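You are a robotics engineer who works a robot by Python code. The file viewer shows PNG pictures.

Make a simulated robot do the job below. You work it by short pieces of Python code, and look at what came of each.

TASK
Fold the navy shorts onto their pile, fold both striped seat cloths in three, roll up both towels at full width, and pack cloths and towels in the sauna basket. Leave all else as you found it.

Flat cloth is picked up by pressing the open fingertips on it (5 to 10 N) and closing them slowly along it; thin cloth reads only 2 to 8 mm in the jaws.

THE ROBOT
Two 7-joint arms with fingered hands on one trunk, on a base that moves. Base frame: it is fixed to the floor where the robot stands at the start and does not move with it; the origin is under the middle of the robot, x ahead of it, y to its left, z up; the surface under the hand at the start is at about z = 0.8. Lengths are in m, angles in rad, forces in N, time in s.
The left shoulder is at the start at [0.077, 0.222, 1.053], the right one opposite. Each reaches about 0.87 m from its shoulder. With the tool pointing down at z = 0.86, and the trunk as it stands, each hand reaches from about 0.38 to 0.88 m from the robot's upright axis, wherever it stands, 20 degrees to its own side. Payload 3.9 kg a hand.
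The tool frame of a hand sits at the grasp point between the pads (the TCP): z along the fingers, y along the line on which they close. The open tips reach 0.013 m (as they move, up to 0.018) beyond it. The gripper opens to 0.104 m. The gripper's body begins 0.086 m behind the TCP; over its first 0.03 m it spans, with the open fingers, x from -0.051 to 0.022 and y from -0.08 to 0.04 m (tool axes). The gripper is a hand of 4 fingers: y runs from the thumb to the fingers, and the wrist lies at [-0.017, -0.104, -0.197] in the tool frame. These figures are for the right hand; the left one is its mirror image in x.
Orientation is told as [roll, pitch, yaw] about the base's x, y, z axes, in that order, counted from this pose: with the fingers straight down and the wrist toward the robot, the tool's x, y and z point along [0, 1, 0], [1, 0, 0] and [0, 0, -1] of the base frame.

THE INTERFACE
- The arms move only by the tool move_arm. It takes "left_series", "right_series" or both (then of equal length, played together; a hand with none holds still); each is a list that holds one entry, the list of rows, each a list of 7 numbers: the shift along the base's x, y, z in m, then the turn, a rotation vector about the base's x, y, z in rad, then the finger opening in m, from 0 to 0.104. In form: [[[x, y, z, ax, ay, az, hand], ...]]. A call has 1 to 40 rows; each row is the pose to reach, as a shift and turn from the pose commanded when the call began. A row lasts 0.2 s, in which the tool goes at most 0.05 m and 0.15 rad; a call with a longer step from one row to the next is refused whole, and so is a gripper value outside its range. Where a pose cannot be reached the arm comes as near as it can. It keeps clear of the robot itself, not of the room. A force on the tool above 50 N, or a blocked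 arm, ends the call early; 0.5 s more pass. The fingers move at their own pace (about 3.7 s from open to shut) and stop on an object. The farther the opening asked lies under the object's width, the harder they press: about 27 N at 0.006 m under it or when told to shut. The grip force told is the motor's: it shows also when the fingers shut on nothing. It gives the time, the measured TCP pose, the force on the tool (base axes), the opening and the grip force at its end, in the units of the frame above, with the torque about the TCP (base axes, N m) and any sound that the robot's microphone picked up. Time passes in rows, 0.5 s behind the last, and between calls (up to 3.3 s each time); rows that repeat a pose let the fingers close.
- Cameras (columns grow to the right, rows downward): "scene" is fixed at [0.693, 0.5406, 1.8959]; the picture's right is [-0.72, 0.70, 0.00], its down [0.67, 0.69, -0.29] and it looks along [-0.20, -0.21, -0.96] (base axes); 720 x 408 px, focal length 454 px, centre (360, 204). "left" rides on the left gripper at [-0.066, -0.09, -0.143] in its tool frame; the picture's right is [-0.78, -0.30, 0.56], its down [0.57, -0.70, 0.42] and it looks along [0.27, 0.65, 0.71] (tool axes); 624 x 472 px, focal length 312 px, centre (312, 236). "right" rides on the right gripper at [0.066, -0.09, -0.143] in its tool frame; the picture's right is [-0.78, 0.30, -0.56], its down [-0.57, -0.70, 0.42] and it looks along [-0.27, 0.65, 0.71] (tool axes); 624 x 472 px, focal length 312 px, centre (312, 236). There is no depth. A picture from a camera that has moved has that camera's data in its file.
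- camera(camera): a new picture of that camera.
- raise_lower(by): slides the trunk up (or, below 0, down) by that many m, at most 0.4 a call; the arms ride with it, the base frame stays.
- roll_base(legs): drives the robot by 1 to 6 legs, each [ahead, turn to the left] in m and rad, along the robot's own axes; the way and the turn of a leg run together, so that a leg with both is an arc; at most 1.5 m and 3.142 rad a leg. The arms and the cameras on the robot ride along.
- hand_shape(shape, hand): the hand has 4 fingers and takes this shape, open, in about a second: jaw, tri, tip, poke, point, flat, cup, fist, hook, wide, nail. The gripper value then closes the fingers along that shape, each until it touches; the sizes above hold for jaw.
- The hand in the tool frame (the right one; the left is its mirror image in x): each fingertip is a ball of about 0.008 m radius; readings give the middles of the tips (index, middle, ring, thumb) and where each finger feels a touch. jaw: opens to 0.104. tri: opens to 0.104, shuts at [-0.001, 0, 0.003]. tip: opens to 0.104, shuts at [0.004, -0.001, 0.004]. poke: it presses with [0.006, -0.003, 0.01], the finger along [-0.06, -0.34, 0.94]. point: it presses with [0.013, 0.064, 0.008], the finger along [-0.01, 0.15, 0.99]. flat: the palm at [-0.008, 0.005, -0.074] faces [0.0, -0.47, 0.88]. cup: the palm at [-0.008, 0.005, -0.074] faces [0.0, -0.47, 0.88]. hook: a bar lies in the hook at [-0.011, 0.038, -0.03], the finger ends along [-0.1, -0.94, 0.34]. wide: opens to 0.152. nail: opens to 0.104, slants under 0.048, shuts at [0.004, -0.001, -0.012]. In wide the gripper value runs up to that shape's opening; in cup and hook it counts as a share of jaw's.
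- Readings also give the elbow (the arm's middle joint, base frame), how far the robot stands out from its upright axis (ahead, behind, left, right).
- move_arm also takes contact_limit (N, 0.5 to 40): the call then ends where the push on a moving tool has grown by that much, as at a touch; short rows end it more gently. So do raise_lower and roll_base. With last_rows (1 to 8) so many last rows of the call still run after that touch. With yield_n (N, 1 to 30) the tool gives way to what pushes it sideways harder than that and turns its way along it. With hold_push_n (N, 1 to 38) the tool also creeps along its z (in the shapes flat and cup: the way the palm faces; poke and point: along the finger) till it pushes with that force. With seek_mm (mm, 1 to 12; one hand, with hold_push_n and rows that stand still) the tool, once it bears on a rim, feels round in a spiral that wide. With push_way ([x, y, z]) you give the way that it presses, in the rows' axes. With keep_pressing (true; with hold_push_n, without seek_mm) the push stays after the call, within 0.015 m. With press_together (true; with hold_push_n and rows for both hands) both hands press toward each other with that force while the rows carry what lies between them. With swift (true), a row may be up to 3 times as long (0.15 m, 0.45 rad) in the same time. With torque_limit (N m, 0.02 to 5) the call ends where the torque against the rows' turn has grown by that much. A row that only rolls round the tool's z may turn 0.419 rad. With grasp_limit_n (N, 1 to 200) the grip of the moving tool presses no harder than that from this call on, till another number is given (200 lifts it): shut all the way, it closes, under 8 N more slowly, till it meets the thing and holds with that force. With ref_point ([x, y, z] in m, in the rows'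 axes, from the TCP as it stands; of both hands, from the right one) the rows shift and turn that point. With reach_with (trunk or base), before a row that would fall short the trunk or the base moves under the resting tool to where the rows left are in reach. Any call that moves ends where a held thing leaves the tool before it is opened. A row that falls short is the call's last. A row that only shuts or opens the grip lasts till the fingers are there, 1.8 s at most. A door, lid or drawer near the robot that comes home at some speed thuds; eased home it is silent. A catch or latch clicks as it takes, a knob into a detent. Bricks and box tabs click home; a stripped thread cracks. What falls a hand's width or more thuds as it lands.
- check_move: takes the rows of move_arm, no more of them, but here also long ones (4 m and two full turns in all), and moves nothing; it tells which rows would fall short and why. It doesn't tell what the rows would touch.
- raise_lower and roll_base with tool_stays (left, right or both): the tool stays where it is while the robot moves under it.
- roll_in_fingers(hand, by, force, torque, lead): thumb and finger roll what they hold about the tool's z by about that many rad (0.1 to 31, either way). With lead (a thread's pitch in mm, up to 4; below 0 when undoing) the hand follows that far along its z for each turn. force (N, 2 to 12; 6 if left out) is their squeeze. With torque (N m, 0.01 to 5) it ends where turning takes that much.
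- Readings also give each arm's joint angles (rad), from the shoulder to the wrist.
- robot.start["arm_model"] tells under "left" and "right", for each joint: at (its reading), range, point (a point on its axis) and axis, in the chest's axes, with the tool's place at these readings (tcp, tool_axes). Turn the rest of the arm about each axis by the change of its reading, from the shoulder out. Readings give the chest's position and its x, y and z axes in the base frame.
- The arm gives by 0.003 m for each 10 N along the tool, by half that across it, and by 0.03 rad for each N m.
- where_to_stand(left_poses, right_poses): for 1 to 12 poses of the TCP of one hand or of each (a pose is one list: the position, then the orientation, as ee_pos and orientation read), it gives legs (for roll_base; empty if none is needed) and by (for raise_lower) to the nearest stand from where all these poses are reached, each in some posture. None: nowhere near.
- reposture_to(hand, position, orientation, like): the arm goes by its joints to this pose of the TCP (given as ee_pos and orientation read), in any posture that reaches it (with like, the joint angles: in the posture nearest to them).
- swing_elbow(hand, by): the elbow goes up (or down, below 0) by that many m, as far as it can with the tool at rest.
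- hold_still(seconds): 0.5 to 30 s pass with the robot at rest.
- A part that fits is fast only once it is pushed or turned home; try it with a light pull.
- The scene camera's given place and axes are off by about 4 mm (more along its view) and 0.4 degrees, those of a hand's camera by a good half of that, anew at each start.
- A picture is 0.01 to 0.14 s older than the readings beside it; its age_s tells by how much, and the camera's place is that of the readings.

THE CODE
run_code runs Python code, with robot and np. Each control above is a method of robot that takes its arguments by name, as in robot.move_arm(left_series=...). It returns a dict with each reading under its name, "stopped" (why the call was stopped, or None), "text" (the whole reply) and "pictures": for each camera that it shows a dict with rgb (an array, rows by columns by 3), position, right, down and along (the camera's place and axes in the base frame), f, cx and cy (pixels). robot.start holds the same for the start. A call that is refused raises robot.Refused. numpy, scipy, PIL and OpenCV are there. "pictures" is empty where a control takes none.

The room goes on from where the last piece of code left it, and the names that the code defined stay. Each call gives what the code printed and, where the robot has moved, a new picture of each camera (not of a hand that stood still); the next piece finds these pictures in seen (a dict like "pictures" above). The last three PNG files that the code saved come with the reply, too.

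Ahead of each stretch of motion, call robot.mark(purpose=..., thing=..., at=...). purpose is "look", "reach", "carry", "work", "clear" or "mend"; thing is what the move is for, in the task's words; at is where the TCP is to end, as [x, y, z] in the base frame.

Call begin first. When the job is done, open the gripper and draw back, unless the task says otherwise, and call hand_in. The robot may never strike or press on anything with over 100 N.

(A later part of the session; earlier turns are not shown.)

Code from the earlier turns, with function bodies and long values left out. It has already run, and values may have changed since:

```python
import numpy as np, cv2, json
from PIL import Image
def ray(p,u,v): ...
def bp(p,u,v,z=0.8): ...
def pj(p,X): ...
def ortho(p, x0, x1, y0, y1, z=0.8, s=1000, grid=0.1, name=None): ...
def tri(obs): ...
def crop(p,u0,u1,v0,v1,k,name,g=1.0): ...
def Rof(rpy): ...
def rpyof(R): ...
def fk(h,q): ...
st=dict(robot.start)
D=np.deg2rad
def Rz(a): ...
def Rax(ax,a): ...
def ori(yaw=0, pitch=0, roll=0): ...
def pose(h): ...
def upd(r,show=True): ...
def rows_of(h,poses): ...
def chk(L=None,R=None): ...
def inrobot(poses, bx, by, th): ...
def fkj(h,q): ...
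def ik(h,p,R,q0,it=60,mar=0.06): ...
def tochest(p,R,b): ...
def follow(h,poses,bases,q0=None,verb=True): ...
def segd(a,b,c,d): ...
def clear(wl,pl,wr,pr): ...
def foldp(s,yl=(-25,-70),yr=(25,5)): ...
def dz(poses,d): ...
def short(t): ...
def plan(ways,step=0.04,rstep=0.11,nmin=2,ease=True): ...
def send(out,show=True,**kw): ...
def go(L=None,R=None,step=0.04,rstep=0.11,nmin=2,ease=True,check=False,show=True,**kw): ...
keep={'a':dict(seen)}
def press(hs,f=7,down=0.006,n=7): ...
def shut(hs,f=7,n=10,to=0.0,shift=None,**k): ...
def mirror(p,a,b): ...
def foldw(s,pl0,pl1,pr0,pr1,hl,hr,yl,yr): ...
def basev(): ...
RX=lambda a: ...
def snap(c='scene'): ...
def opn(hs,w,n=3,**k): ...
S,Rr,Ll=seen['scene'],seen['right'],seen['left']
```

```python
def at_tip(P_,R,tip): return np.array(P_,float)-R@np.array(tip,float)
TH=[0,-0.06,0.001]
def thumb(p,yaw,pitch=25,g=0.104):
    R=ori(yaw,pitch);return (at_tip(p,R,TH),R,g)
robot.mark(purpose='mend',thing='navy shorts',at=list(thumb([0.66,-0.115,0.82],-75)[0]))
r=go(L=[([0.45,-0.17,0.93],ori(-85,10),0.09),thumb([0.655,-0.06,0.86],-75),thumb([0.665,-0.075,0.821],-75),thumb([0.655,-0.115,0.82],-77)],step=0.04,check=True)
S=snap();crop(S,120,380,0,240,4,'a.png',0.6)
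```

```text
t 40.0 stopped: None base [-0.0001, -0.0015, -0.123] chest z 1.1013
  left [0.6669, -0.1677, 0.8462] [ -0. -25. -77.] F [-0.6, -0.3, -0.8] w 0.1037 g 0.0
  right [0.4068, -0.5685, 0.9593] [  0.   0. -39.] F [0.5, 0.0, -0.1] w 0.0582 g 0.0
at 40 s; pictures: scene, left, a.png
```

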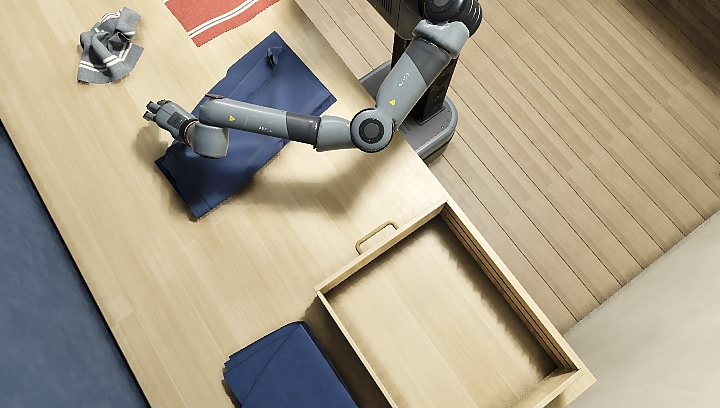

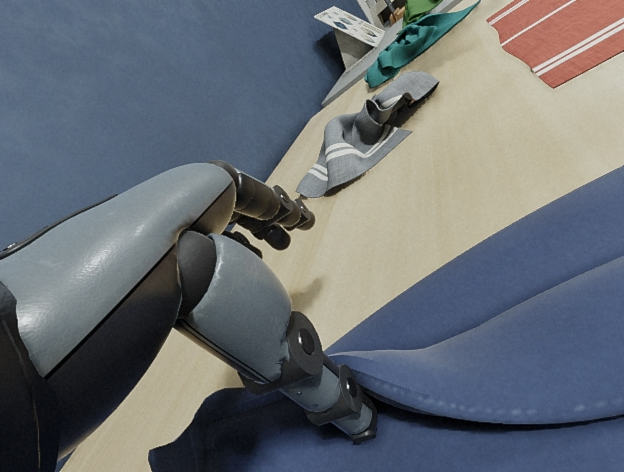

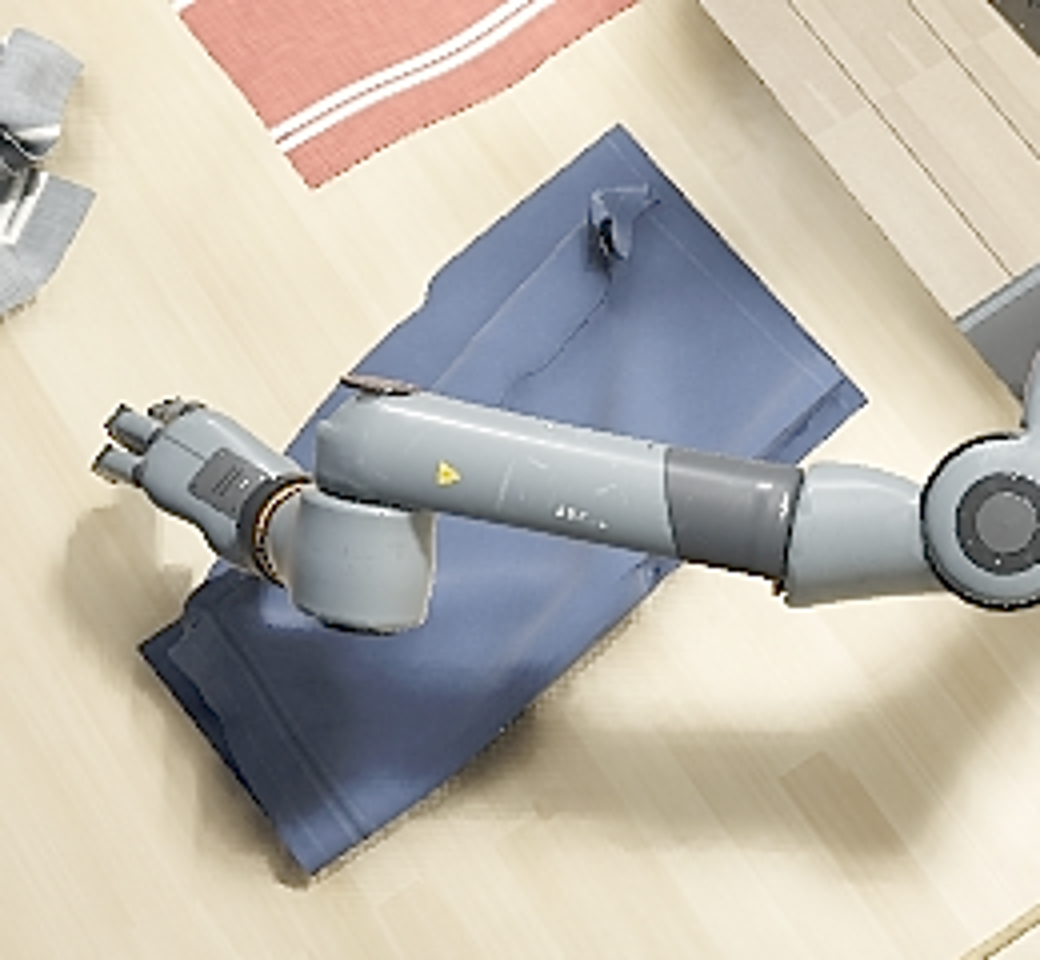

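```python
robot.mark(purpose='mend',thing='navy shorts',at=list(thumb([0.53,-0.185,0.821],-90)[0]))
r=go(L=[thumb([0.642,-0.14,0.818],-79),thumb([0.605,-0.167,0.819],-83),thumb([0.53,-0.187,0.82],-90)],step=0.02,check=True)
S=snap();crop(S,120,380,0,240,4,'a.png',0.6)
```

```text
t 42.4 stopped: None base [-0.0001, -0.0015, -0.123] chest z 1.1013
  left [0.53, -0.2409, 0.846] [  0. -25. -90.] F [-0.7, -0.1, -0.1] w 0.096 g 0.0
  right [0.4068, -0.5682, 0.9595] [  0.   0. -39.] F [0.7, 0.0, -0.5] w 0.0582 g 0.1
at 43 s; pictures: scene, left, a.png
```

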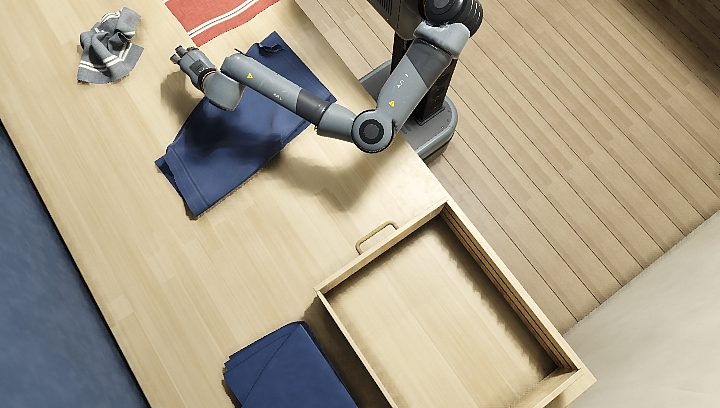

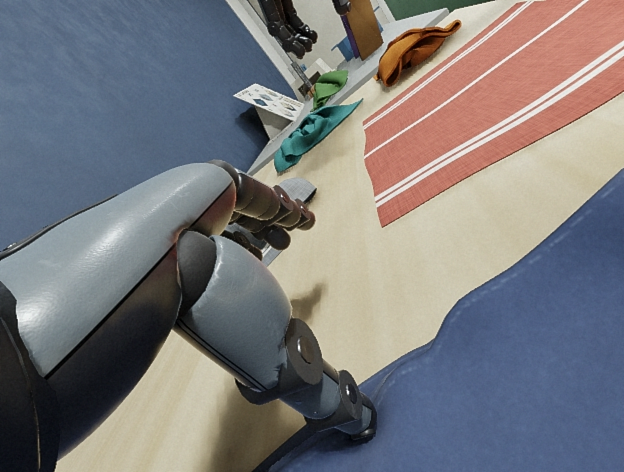

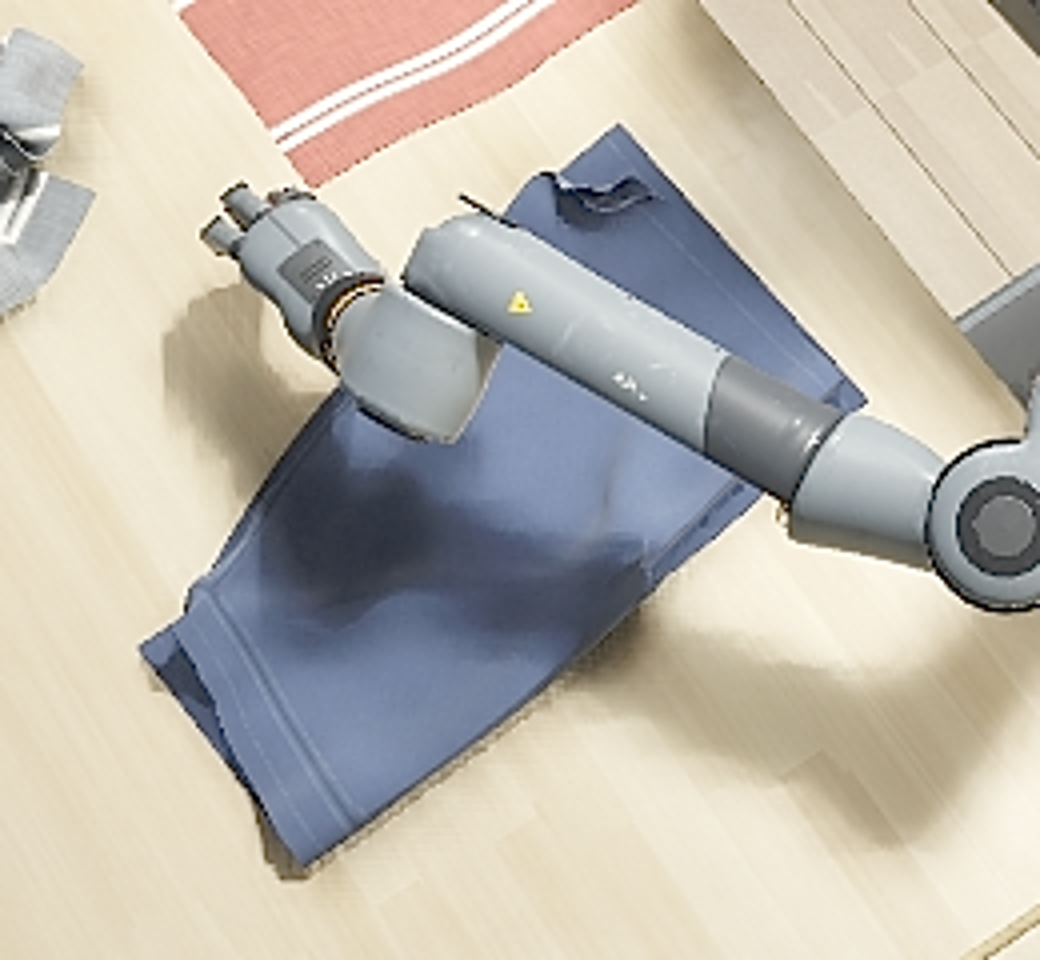

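```python
robot.mark(purpose='mend',thing='navy shorts',at=list(thumb([0.3,-0.235,0.825],-115)[0]))
r=go(L=[thumb([0.47,-0.165,0.832],-98),thumb([0.40,-0.145,0.823],-110),thumb([0.355,-0.175,0.82],-115),thumb([0.305,-0.228,0.82],-117),thumb([0.29,-0.24,0.85],-115)],step=0.025,check=True)
r=go(L=[([0.45,-0.1,0.93],ori(-60,8),0.09),([0.52,0.02,0.9],ori(-20),0.085)],check=True)
S=snap();crop(S,120,380,0,240,4,'a.png',0.6)
ortho(S,0.2,0.9,-0.35,0.25,z=0.81,s=1400,grid=0.05,name='o.png');
```

```text
t 46.8 stopped: None base [-0.0001, -0.0015, -0.123] chest z 1.1015
  left [0.2669, -0.2888, 0.877] [   0.  -25. -115.] F [-0.9, -0.1, 0.3] w 0.096 g 0.1
  right [0.4067, -0.5682, 0.9595] [  0.   0. -39.] F [0.3, -0.2, -0.3] w 0.0582 g 0.1
t 51.4 stopped: None base [-0.0001, -0.0015, -0.123] chest z 1.1014
  left [0.5204, 0.0204, 0.9] [ -0.  -0. -20.] F [-0.3, 0.1, 0.3] w 0.0861 g 0.1
  right [0.4069, -0.5684, 0.9593] [  0.   0. -39.] F [0.5, 0.1, -0.4] w 0.0582 g 0.2
at 51 s; pictures: scene, left, a.png, o.png
```

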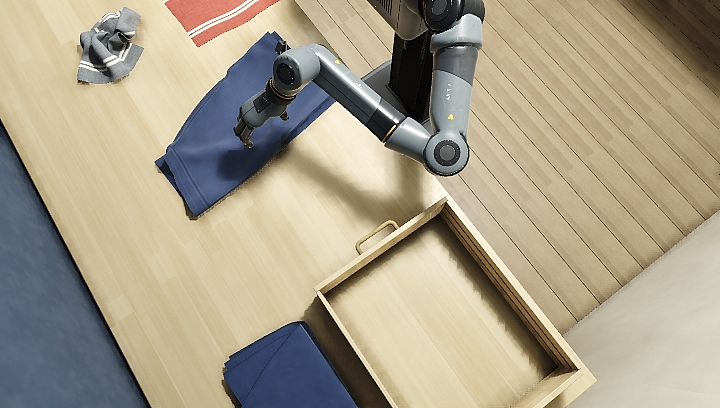

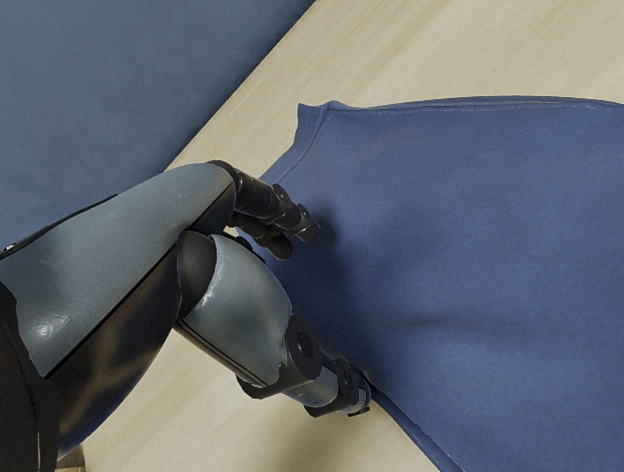

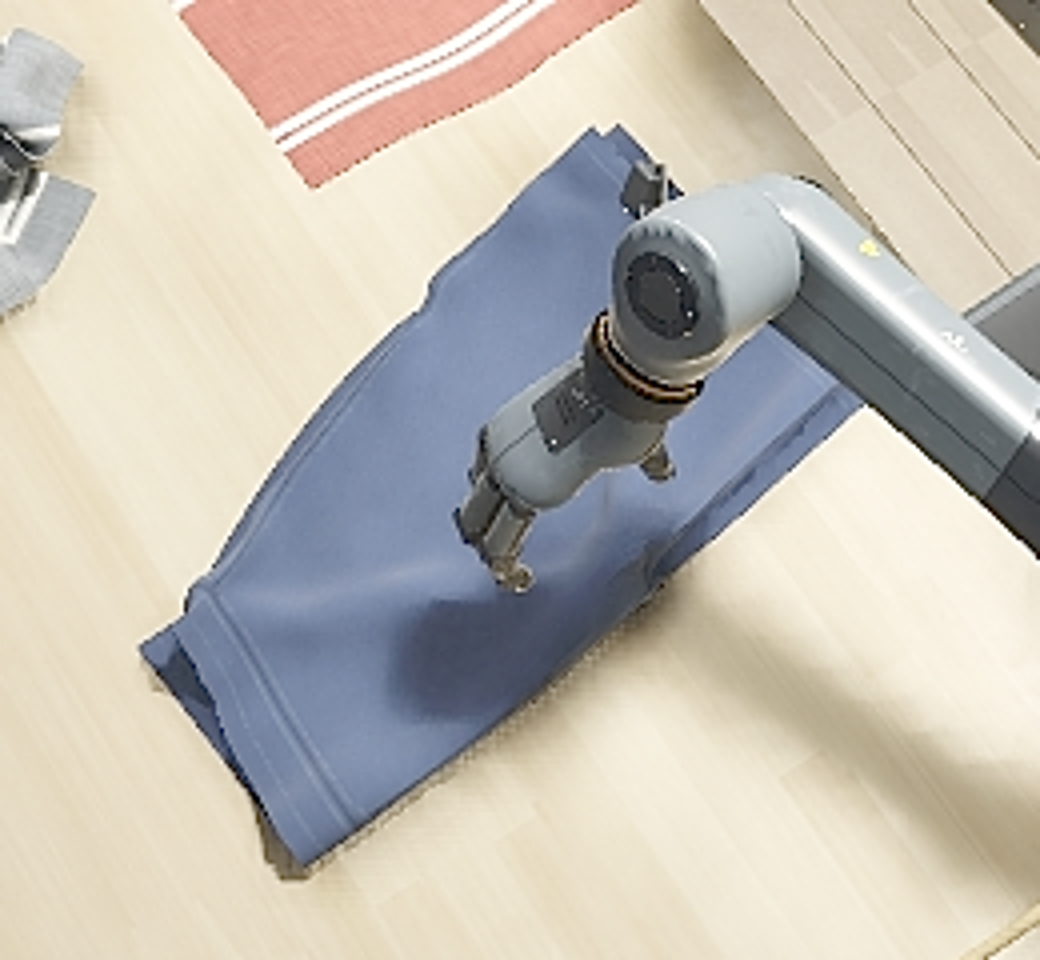

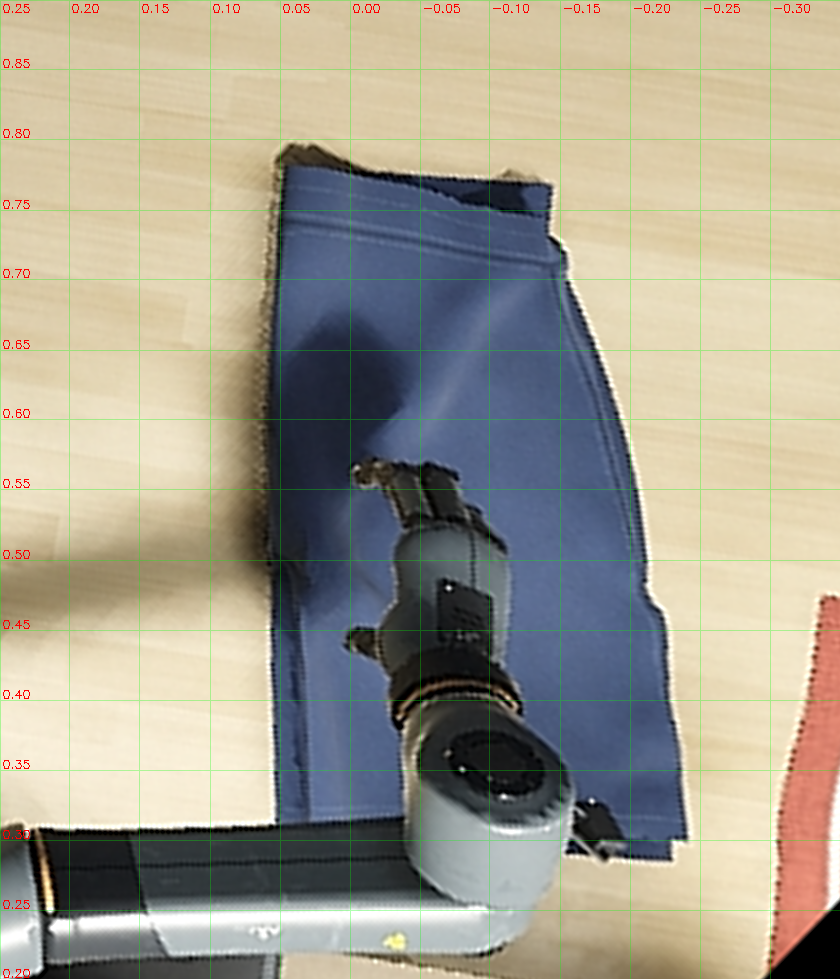

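```python
def overlay(p,pts,name,box,k=4,g=0.6):
    u0,u1,v0,v1=box;im=(((p['rgb'][v0:v1,u0:u1]/255.)**g)*255).astype(np.uint8)
    im=np.array(Image.fromarray(im).resize(((u1-u0)*k,(v1-v0)*k),Image.BICUBIC))
    for line,col in pts:
        uv=((pj(p,np.array(line,float))-[u0,v0]+0.5)*k).astype(int)
        for a,b in zip(uv[:-1],uv[1:]):cv2.line(im,tuple(map(int,a)),tuple(map(int,b)),col,1)
        for a in uv:cv2.circle(im,tuple(map(int,a)),3,col,-1)
    Image.fromarray(im).save(name)
def box(x0,x1,y0,y1,z,th):
    M=Rz(th);return [M@np.array(c) for c in[(x0,y0,z),(x1,y0,z),(x1,y1,z),(x0,y1,z),(x0,y0,z)]]
ax=[[0,0,z] for z in(0,0.2,0.4,0.6,0.8,1.0)]
overlay(keep['c']['scene'],[(ax,(255,0,0)),(box(-.24,.24,-.24,.24,0.2,-0.123),(0,255,0)),(box(-.1,.1,-.1,.1,0.8,-0.123),(255,255,0))],'a.png',(320,520,0,200),5)
overlay(keep['a']['scene'],[(ax,(255,0,0)),(box(-.24,.24,-.24,.24,0.2,0.417),(0,255,0)),(box(-.1,.1,-.1,.1,0.8,0.417),(255,255,0))],'b.png',(320,520,0,200),5)
print('wall',bp(S,563,335,0),bp(S,719,210,0))
```

```text
wall [0.09352046 1.09322758 0.        ] [-0.80503232  1.23617958  0.        ]
at 51 s; pictures: a.png, b.png
```

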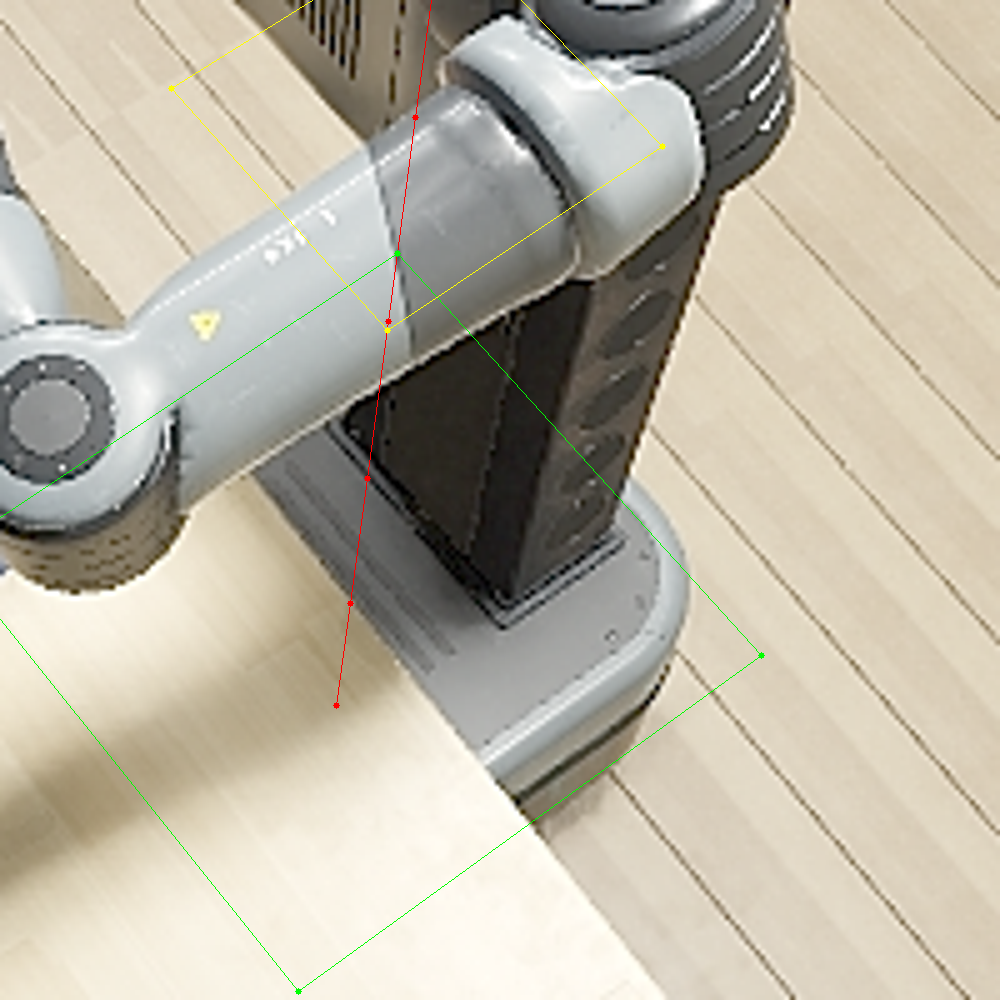

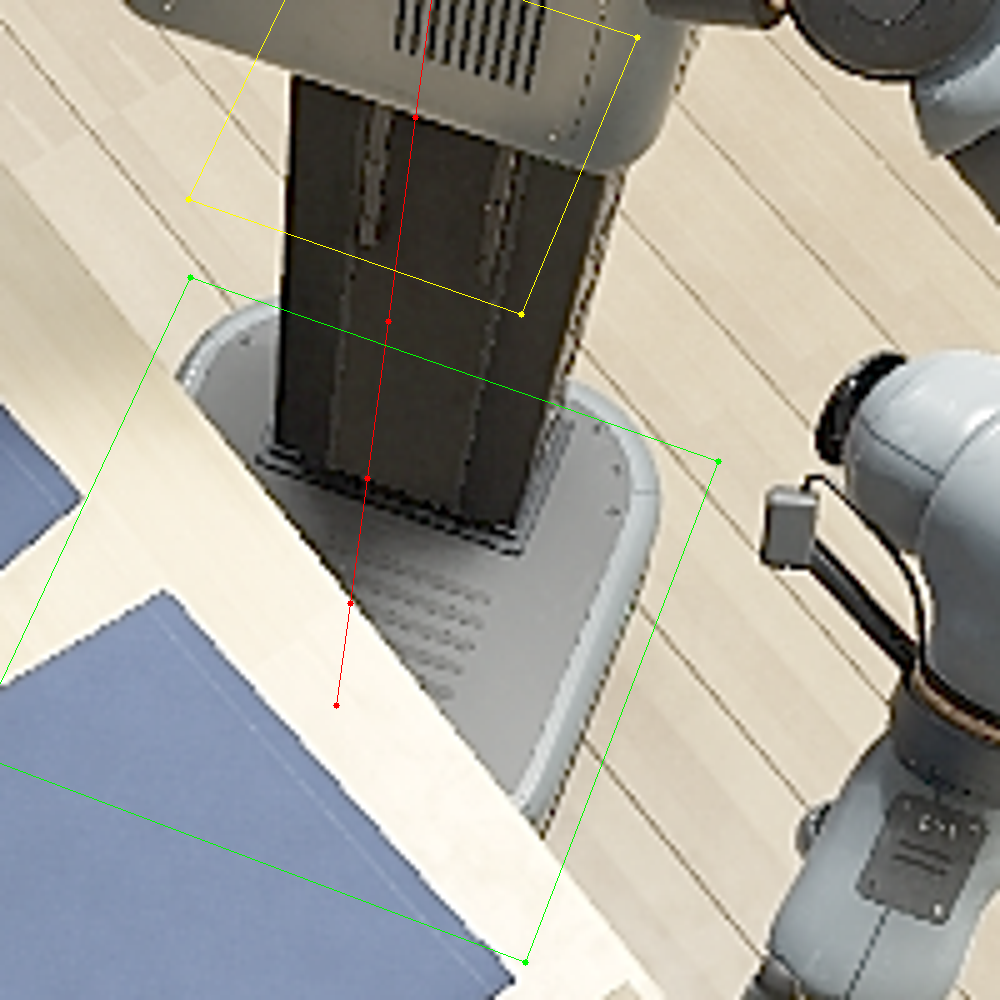

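```python
robot.mark(purpose='reach',thing='navy shorts',at=[0.53,0.012,0.82])
r=go(L=[([0.53,0.012,0.88],ori(-13),0.085),([0.53,0.012,0.838],ori(-13),0.085)],
     R=[([0.505,-0.2,0.9],ori(-2),0.085),([0.516,-0.166,0.838],ori(2),0.085)],check=True)
print(st['left_elbow'],st['right_elbow'])
```

```text
CHECK 14 right hand would fall short: row 13, 14 (row 13: joint 1, 2 at its end (1 is at the shoulder); short by 0.027 m and 0.017 rad; another posture of the arm reaches the last pose; with reach_with the robot looks for a place from which the rows are in reach)
[0.3139, 0.3939, 1.0129] [-0.0261, -0.5111, 1.131]
at 51 s; pictures: scene
```

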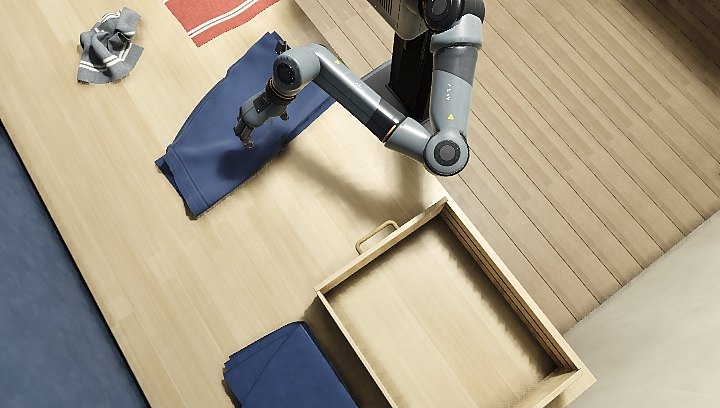

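```python
print(st['right_joint angles'],st['left_joint angles'])
b=[0,0,0,1.1]
def survey(h,q0,P_):
    q0,e,_=ik(h,*tochest(P_,ori(0),b),q0);print('home',q0.round(2),round(e,3))
    for nm,f,rng in(('yaw+',lambda a:ori(a),130),('yaw-',lambda a:ori(-a),130),('pitch+',lambda a:ori(0,a),100),('pitch-',lambda a:ori(0,-a),70),('roll+',lambda a:ori(0,0,a),90),('roll-',lambda a:ori(0,0,-a),90)):
        q=q0.copy();last=0
        for a in range(5,rng+1,5):
            q,e,pts=ik(h,*tochest(P_,f(a),b),q)
            if e>0.004:break
            last=a;el=pts[3]+[0,0,1.1];qq=q
        print('  ',nm,last,el.round(2),qq.round(2))
qA=[0.73,1.27,-0.65,1.97,-2.16,1.22,-2.31];qB=[0.73,1.27,-0.65,1.97,0.98,-1.22,0.83]
for P_ in([0.55,-0.15,0.83],):
    print('A');survey('right',qA,P_);print('B');survey('right',qB,P_)
print('left');survey('left',[0.4,0.88,-0.47,2.21,0.54,-1.52,0.87],[0.55,0.15,0.83])
```

```text
[-0.675, 1.583, 0.791, 1.763, -1.84, 1.168, -2.506] [0.789, 1.007, -0.866, 2.328, 0.703, -1.45, 1.114]
A
home [ 0.76  1.11 -0.75  1.95 -2.33  1.27 -2.2 ] 0.0
   yaw+ 35 [ 0.26 -0.45  1.16] [ 1.46  1.35 -1.69  1.82 -1.59  0.53 -2.94]
   yaw- 130 [ 0.37 -0.29  1.12] [ 1.48  0.65 -1.57  1.08 -1.52  1.95 -0.19]
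   pitch+ 25 [ 0.32 -0.28  1.29] [ 2.17  0.74 -2.46  2.19 -2.8   1.04 -0.58]
   pitch- 70 [ 0.37 -0.26  1.06] [ 1.3   0.47 -1.21  0.42 -1.56  1.95 -2.94]
   roll+ 55 [ 0.13 -0.46  0.94] [ 0.15  1.01 -0.4   1.71 -1.32  0.55 -2.94]
   roll- 90 [ 0.37 -0.14  1.12] [ 1.71  0.15 -2.16  1.27 -2.24  1.95 -2.25]
B
home [ 0.65  1.06 -0.91  2.19  0.55 -1.34  1.21] 0.0
   yaw+ 130 [ 0.32 -0.38  1.04] [ 1.03  0.86 -0.88  1.45  1.94 -1.64 -1.51]
   yaw- 95 [ 0.36 -0.33  1.11] [ 1.4   0.78 -1.49  1.77  1.37 -1.95  2.92]
   pitch+ 100 [ 0.19 -0.38  0.88] [ 0.36  0.7  -1.11  1.3  -1.88 -1.58  2.56]
   pitch- 70 [ 0.37 -0.28  1.06] [ 1.28  0.52 -1.17  0.87  1.71 -1.95  0.62]
   roll+ 90 [ 0.11 -0.41  0.88] [ 0.03  0.73 -0.18  1.75  2.24 -0.67  0.07]
   roll- 90 [ 0.37 -0.15  1.13] [ 1.74  0.16 -2.36  1.6   1.09 -1.95  1.28]
left
home [ 0.44  0.78 -0.65  2.15  0.39 -1.5   0.96] 0.0
   yaw+ 95 [0.36 0.33 1.11] [ 1.4   0.78 -1.49  1.77  1.37 -1.95  2.92]
   yaw- 130 [0.31 0.37 1.  ] [ 0.9   0.75 -0.66  1.46  1.77 -1.78 -1.47]
   pitch+ 100 [0.15 0.36 0.86] [ 0.19  0.59 -0.82  1.32 -2.13 -1.42  2.63]
   pitch- 70 [0.37 0.28 1.06] [ 1.28  0.52 -1.17  0.87  1.71 -1.95  0.62]
   roll+ 90 [0.37 0.15 1.13] [ 1.74  0.16 -2.36  1.6   1.09 -1.95  1.28]
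   roll- 90 [0.09 0.34 0.84] [-0.02  0.43  0.03  1.78  1.85 -0.88  0.24]
at 51 s; pictures: none, as the robot has not moved
```

```python
b=basev()
tp=np.array([0.5,-0.22,0.95]);tR=ori(0)
qt,e,pts=ik('right',*tochest(tp,tR,b),[0.65,1.06,-0.91,2.19,0.55,-1.34,1.21]);print(qt.round(2),e)
q0=np.array(st['right_joint angles'])
for s in np.linspace(0,1,9):
    P_,Rc,pts,_=fkj('right',q0+(qt-q0)*s);M=Rz(b[2]);print((M@P_+[0,0,b[3]]).round(2),(M@pts[3]+[0,0,b[3]]).round(2),(M@pts[5]+[0,0,b[3]]).round(2))
robot.mark(purpose='reach',thing='navy shorts',at=[0.516,-0.166,0.82])
r=upd(robot.reposture_to(hand='right',position=list(map(float,tp)),orientation=[0,0,0],like=list(map(float,qt))))
print(st['right_joint angles'],st['right_elbow'])
```

```text
[ 0.76  1.22 -0.67  2.37  0.92 -1.44  1.08] 2.9279242942534276e-05
[ 0.4  -0.57  0.96] [-0.03 -0.51  1.13] [ 0.31 -0.52  1.16]
[ 0.48 -0.44  1.01] [-0.02 -0.51  1.11] [ 0.32 -0.49  1.16]
[ 0.52 -0.36  1.12] [-0.   -0.52  1.09] [ 0.33 -0.46  1.16]
[ 0.54 -0.36  1.21] [ 0.02 -0.52  1.07] [ 0.34 -0.43  1.16]
[ 0.56 -0.39  1.24] [ 0.04 -0.52  1.06] [ 0.35 -0.41  1.17]
[ 0.59 -0.4   1.19] [ 0.07 -0.51  1.05] [ 0.37 -0.37  1.17]
[ 0.6  -0.36  1.11] [ 0.11 -0.51  1.04] [ 0.38 -0.34  1.16]
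[ 0.57 -0.29  1.02] [ 0.14 -0.5   1.05] [ 0.39 -0.29  1.16]
[ 0.5  -0.22  0.95] [ 0.17 -0.49  1.06] [ 0.4  -0.24  1.15]
t 55.8 stopped: None base [-0.0001, -0.0015, -0.123] chest z 1.1006
  left [0.5203, 0.0203, 0.9002] [ -0.  -0. -20.] F [-0.3, 0.1, 0.0] w 0.0865 g 0.1
  right [0.5005, -0.22, 0.9499] [ 0. -0.  0.] F [0.5, 0.0, -0.3] w 0.0582 g 0.1
[0.74, 1.222, -0.644, 2.37, 0.916, -1.445, 1.075] [0.1719, -0.4922, 1.0532]
at 56 s; pictures: scene, right
```

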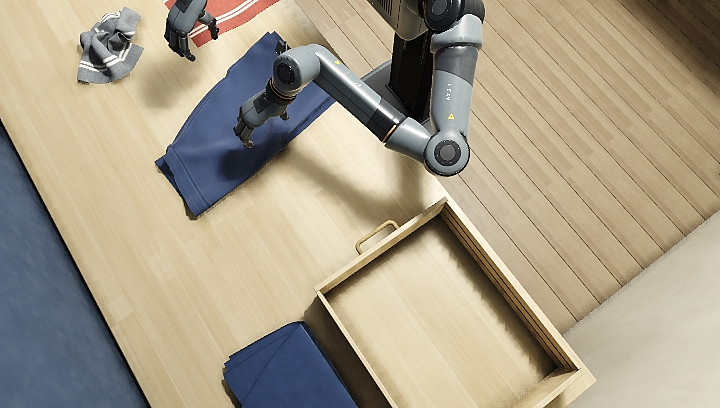

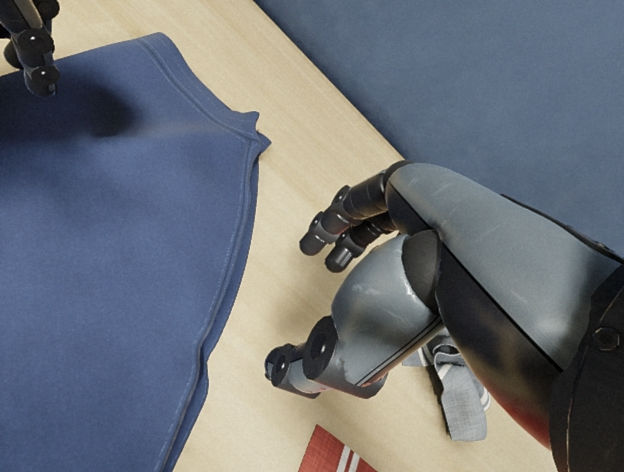

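```python
robot.mark(purpose='reach',thing='navy shorts',at=[0.53,0.012,0.82])
r=go(L=[([0.53,0.012,0.875],ori(-13),0.09),([0.53,0.012,0.832],ori(-13),0.09)],
     R=[([0.514,-0.168,0.885],ori(2),0.09),([0.516,-0.163,0.83],ori(2),0.09)],check=True)
if r:
    press(['left','right'],f=8,down=0.004,n=6)
    shut(['left','right'],f=8,n=9)
    S=snap();crop(S,120,380,0,240,4,'a.png',0.6)
```

```text
t 57.2 stopped: None base [-0.0001, -0.0015, -0.123] chest z 1.1006
  left [0.5298, 0.0111, 0.8311] [ -0.  -0. -13.] F [-0.4, -0.4, 0.1] w 0.0897 g 0.0
  right [0.5158, -0.1628, 0.8299] [-0.  0.  2.] F [0.8, 0.4, 0.1] w 0.0884 g 0.1
t 58.8 stopped: None base [-0.0001, -0.0015, -0.123] chest z 1.1009
  left [0.53, 0.0113, 0.8194] [ -0.  -1. -13.] F [-0.4, 1.2, 7.5] w 0.0899 g 0.0
  right [0.5154, -0.1624, 0.8118] [-0. -0.  2.] F [0.1, -1.1, 7.2] w 0.0884 g 0.1
t 63.5 stopped: None base [-0.0001, -0.0015, -0.123] chest z 1.1004
  left [0.5309, 0.0099, 0.8202] [ -1.  -1. -13.] F [2.5, -3.9, 9.4] w 0.0113 g 26.7
  right [0.5162, -0.1606, 0.8133] [-0. -0.  2.] F [2.5, 3.3, 8.5] w 0.0113 g 27.5
at 64 s; pictures: scene, right, left, a.png
```

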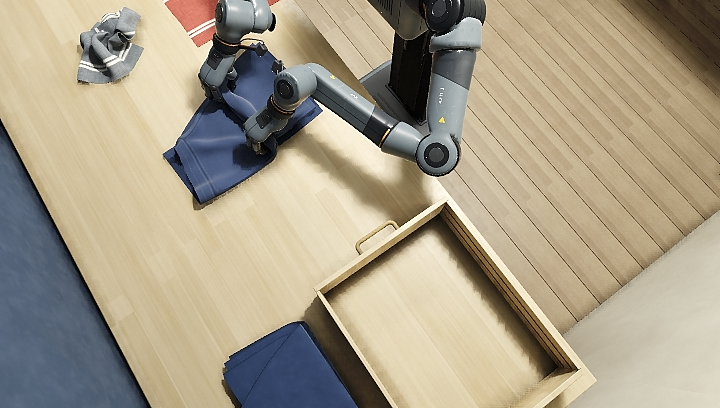

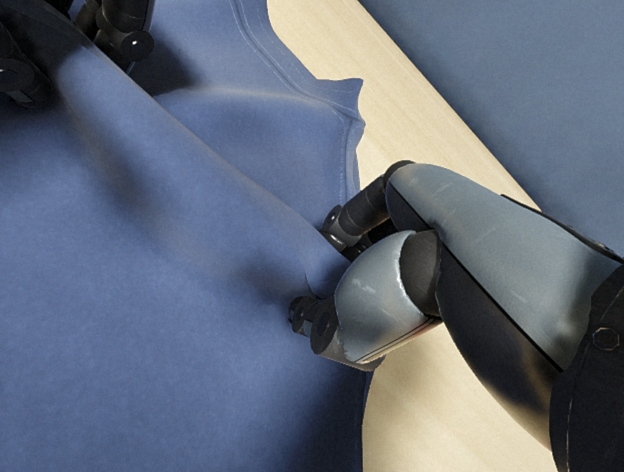

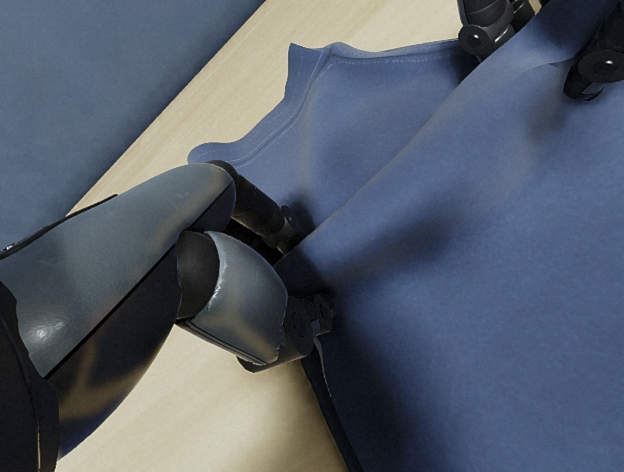

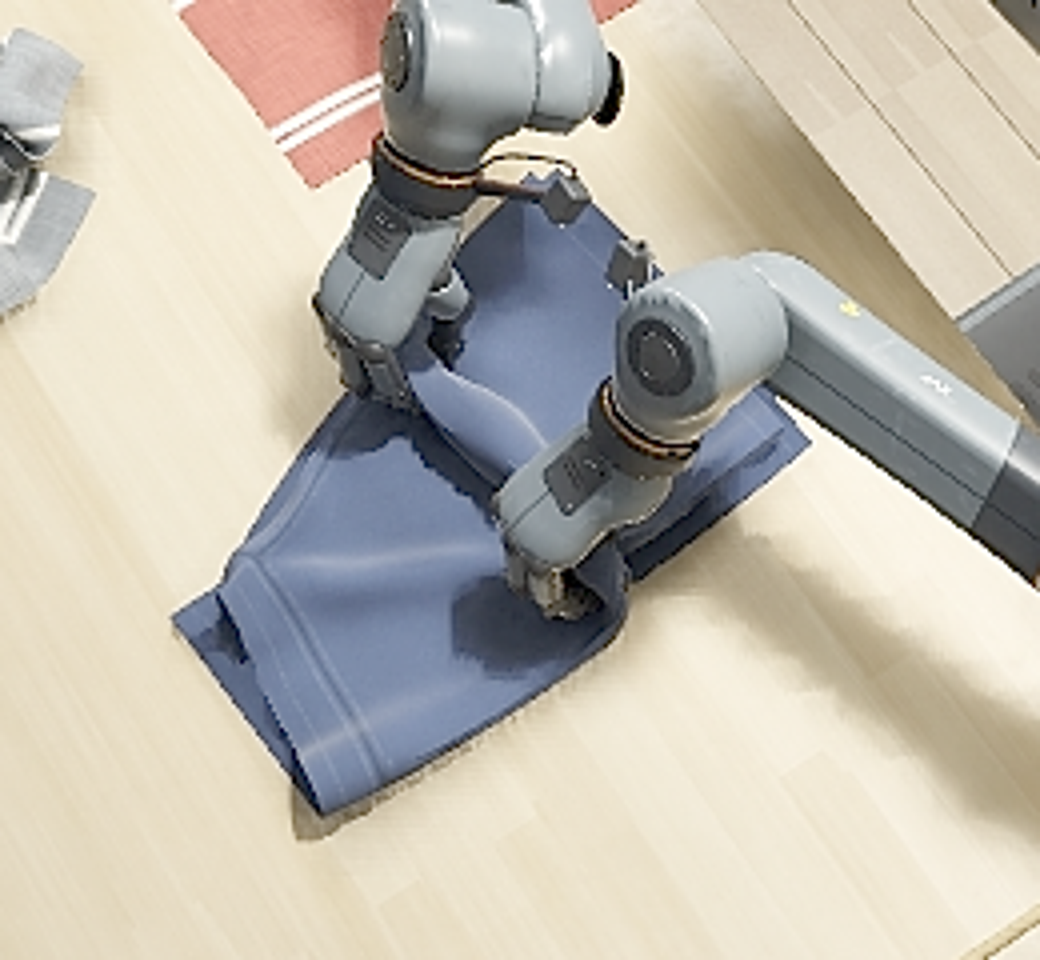

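```python
robot.mark(purpose='carry',thing='navy shorts',at=[0.6,0.003,1.1])
PY=lambda a,yaw=-5:Rax([-np.sin(D(yaw)),np.cos(D(yaw)),0],-D(a))
r=go(L=[([0.533,0.008,0.9],ori(-13),0),([0.56,0.005,1.02],PY(20)@ori(-13),0),([0.6,0.002,1.1],PY(40)@ori(-13),0)],
     R=[([0.518,-0.160,0.896],ori(2),0),([0.545,-0.163,1.016],PY(20)@ori(2),0),([0.585,-0.166,1.096],PY(40)@ori(2),0)],step=0.03,check=True)
print(st['left_elbow'],st['right_elbow'],st['stands out'])
S=snap();crop(S,120,380,0,240,4,'a.png',0.6)
```

```text
t 66.4 stopped: None base [-0.0001, -0.0015, -0.123] chest z 1.1006
  left [0.5988, 0.0033, 1.0937] [  7. -38. -15.] F [-0.6, -2.8, -2.4] w 0.0036 g 26.8
  right [0.5845, -0.1674, 1.0895] [ -6. -39.   4.] F [0.8, 1.7, -1.8] w 0.0065 g 27.1
[0.3479, 0.3711, 1.0561] [0.2229, -0.461, 1.045] [0.63, 0.24, 0.48, 0.5]
at 67 s; pictures: scene, right, left, a.png
```

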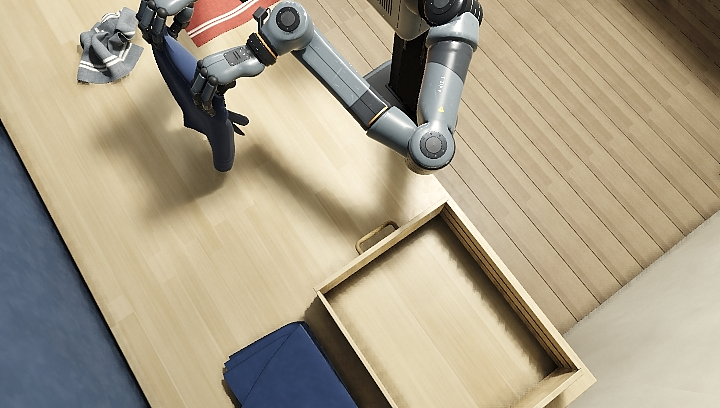

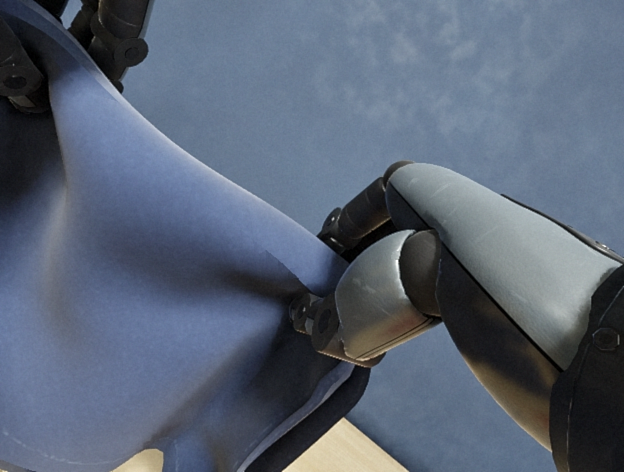

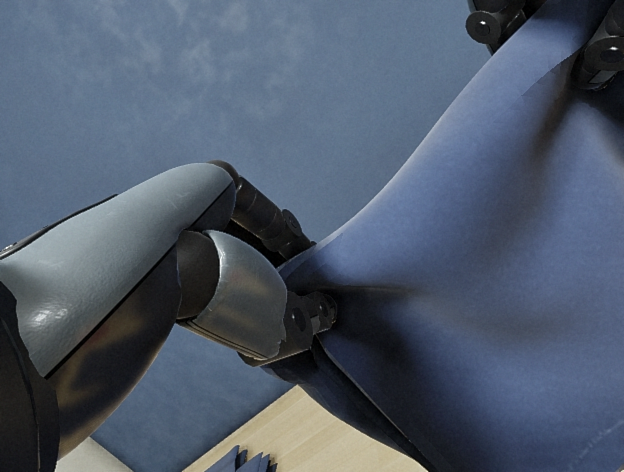

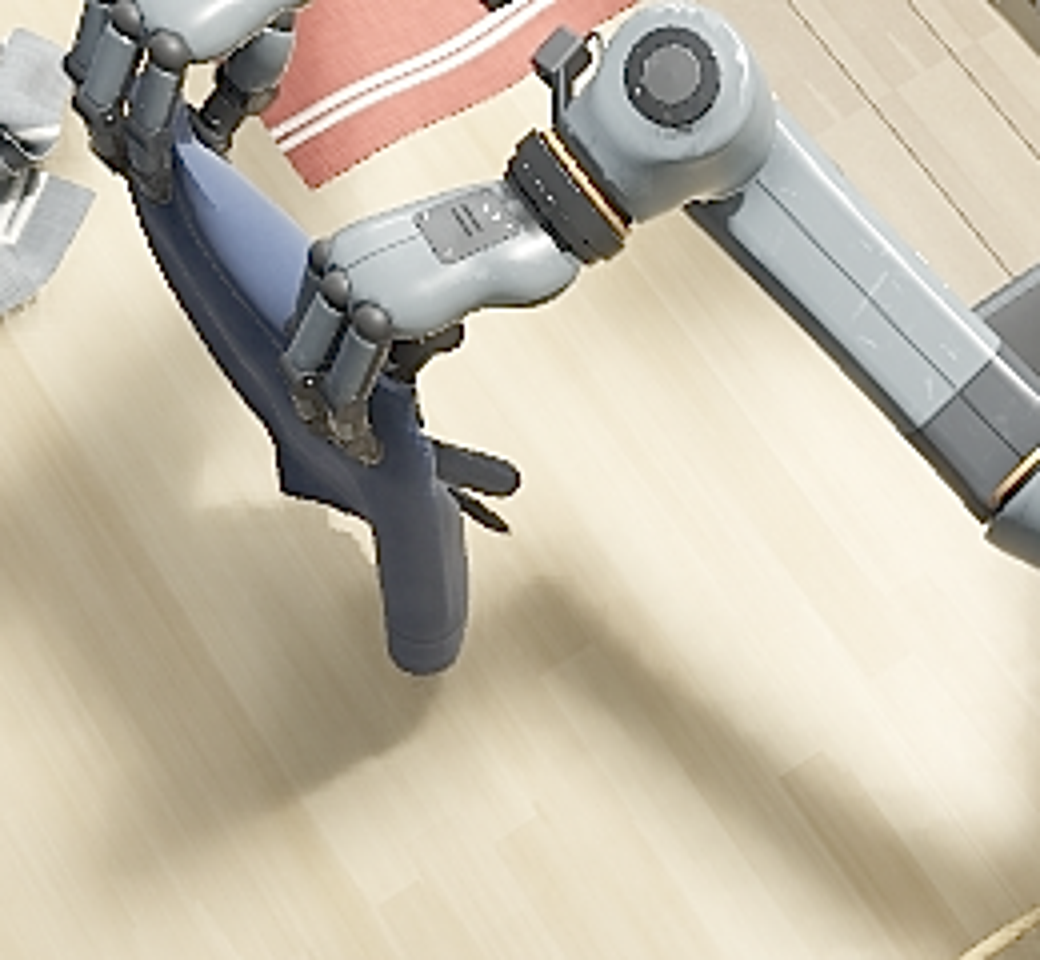

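```python
robot.mark(purpose='carry',thing='navy shorts',at=[1.06,0.61,1.1])
upd(robot.raise_lower(by=0.12),False)
th=st['robot x, y, heading'][2]
r=upd(robot.roll_base(legs=[[0,float(D(-99)-th)],[-0.515,0]]))
print(st['left_elbow'],st['right_elbow'],st['stands out'])
```

```text
t 76.6 stopped: None base [0.0489, 0.5035, -1.667] chest z 1.2212
  left [0.0682, -0.0962, 1.2142] [   7.  -39. -103.] F [-4.0, 0.8, -2.6] w 0.0027 g 26.8
  right [-0.1025, -0.0862, 1.2096] [ -6. -39. -85.] F [3.3, -0.6, -1.4] w 0.0038 g 26.9
[0.4301, 0.1641, 1.1769] [-0.4049, 0.2663, 1.1661] [0.63, 0.24, 0.48, 0.5]
at 77 s; pictures: scene, right, left
```

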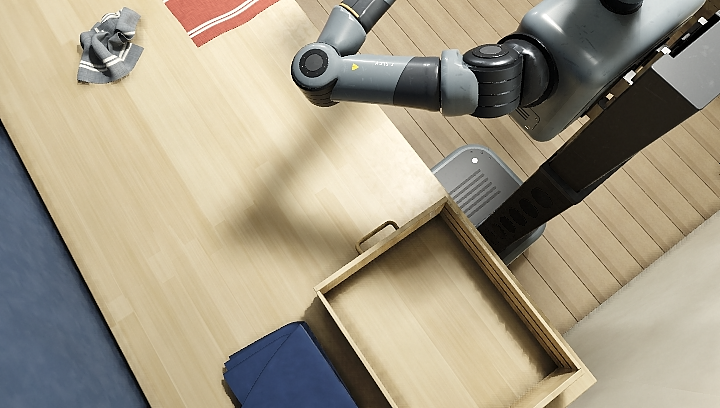

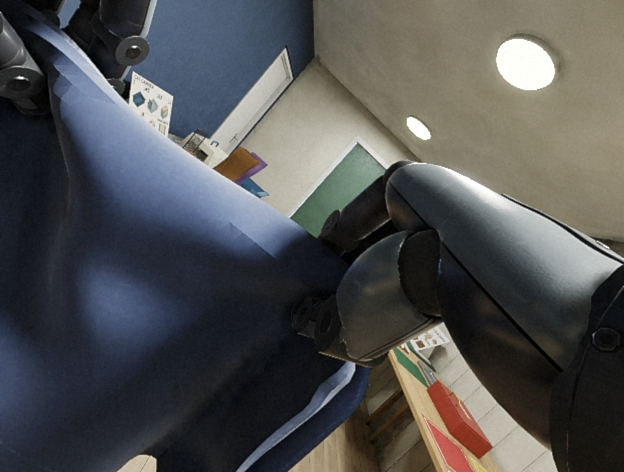

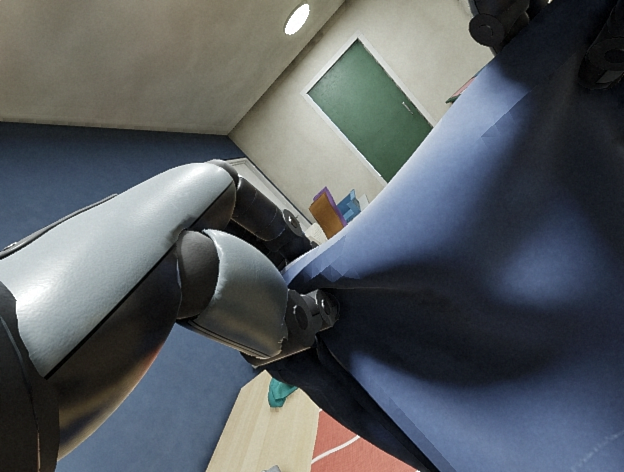

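```python
th=st['robot x, y, heading'][2]
r=upd(robot.roll_base(legs=[[0,float(D(-2)-th)],[0.105,0]]))
print(st['left_elbow'],st['right_elbow'],st['stands out'])
print([l for l in r['text'].split('\n') if ':' not in l[:40]])
```

```text
t 85.5 stopped: None base [0.1537, 0.4911, -0.062] chest z 1.2214
  left [0.7523, 0.5305, 1.2143] [  7. -39. -12.] F [-0.1, -2.9, -2.4] w 0.0021 g 27.0
  right [0.7472, 0.3592, 1.2094] [ -6. -39.   7.] F [0.7, 2.3, -1.4] w 0.0038 g 26.9
[0.4821, 0.8838, 1.1769] [0.4049, 0.048, 1.166] [0.63, 0.24, 0.48, 0.5]
[]
at 86 s; pictures: scene, right, left
```

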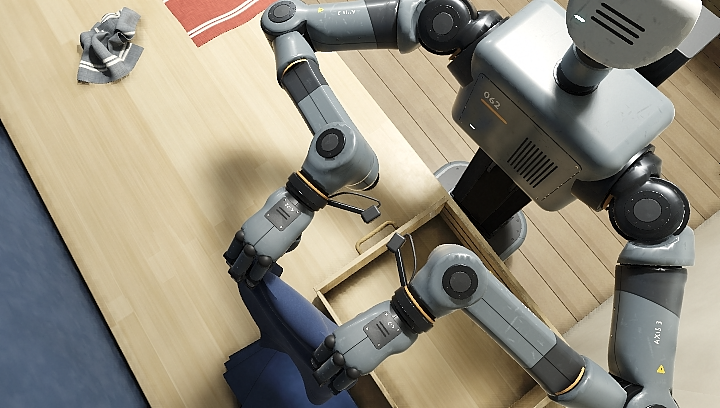

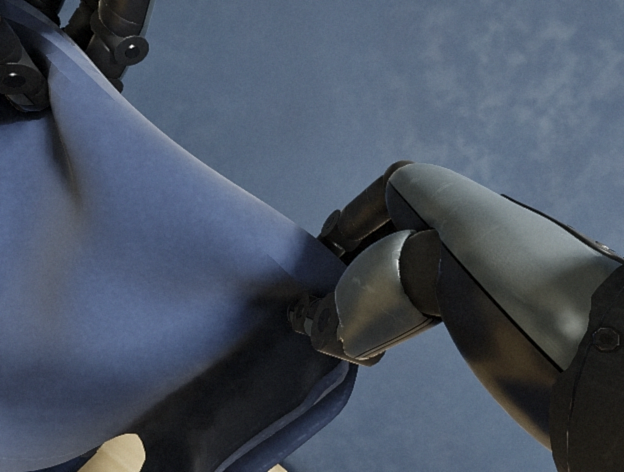

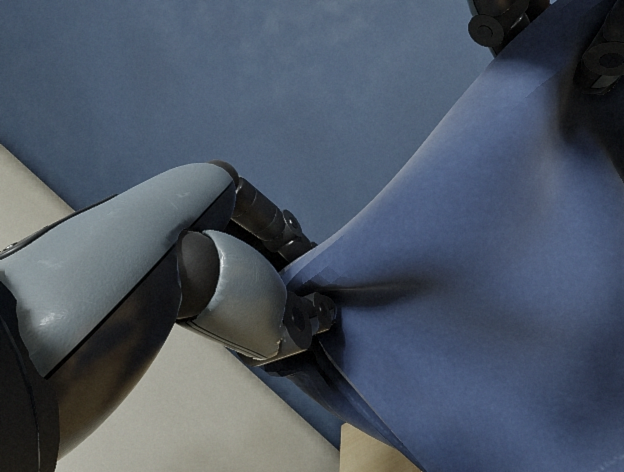

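```python
pu=np.array([0.992,-0.125,0]);pv=np.array([0.125,0.992,0]);po=np.array([0.773,0.415,0])
def pile(u,z,pitch,g=0):
    return ((po+pu*u+pv*0.227+[0,0,z],PY(pitch,-7)@ori(-15),g),(po+pu*u+pv*0.06+[0,0,z-0.004],PY(pitch,-7)@ori(0),g))
W=[pile(0.13,1.18,50),pile(0.26,1.135,58)]
r=go(L=[w[0] for w in W],R=[w[1] for w in W],step=0.025,check=True)
if r:
    upd(robot.raise_lower(by=-0.085))
    print(st['left_elbow'],st['right_elbow'],st['stands out'])
    S=snap();crop(S,120,380,230,408,4,'a.png',0.6)
```

```text
t 93.5 stopped: None base [0.1536, 0.4911, -0.062] chest z 1.2218
  left [1.0593, 0.6077, 1.1347] [ 13. -57. -22.] F [-0.4, -1.9, -3.2] w 0.0021 g 27.5
  right [1.038, 0.4425, 1.1309] [-11. -57.   6.] F [0.5, 0.5, -1.4] w 0.0036 g 26.7
t 95.3 stopped: None base [0.1536, 0.4911, -0.062] chest z 1.1364
  left [1.0587, 0.6081, 1.0512] [ 13. -57. -22.] F [-0.5, -1.7, -2.7] w 0.0021 g 26.6
  right [1.0372, 0.4426, 1.0477] [-11. -57.   6.] F [1.0, 0.4, -1.5] w 0.0036 g 27.4
[0.511, 0.7209, 1.0061] [0.512, 0.277, 1.08] [0.92, 0.24, 0.32, 0.29]
at 96 s; pictures: scene, right, left, a.png
```

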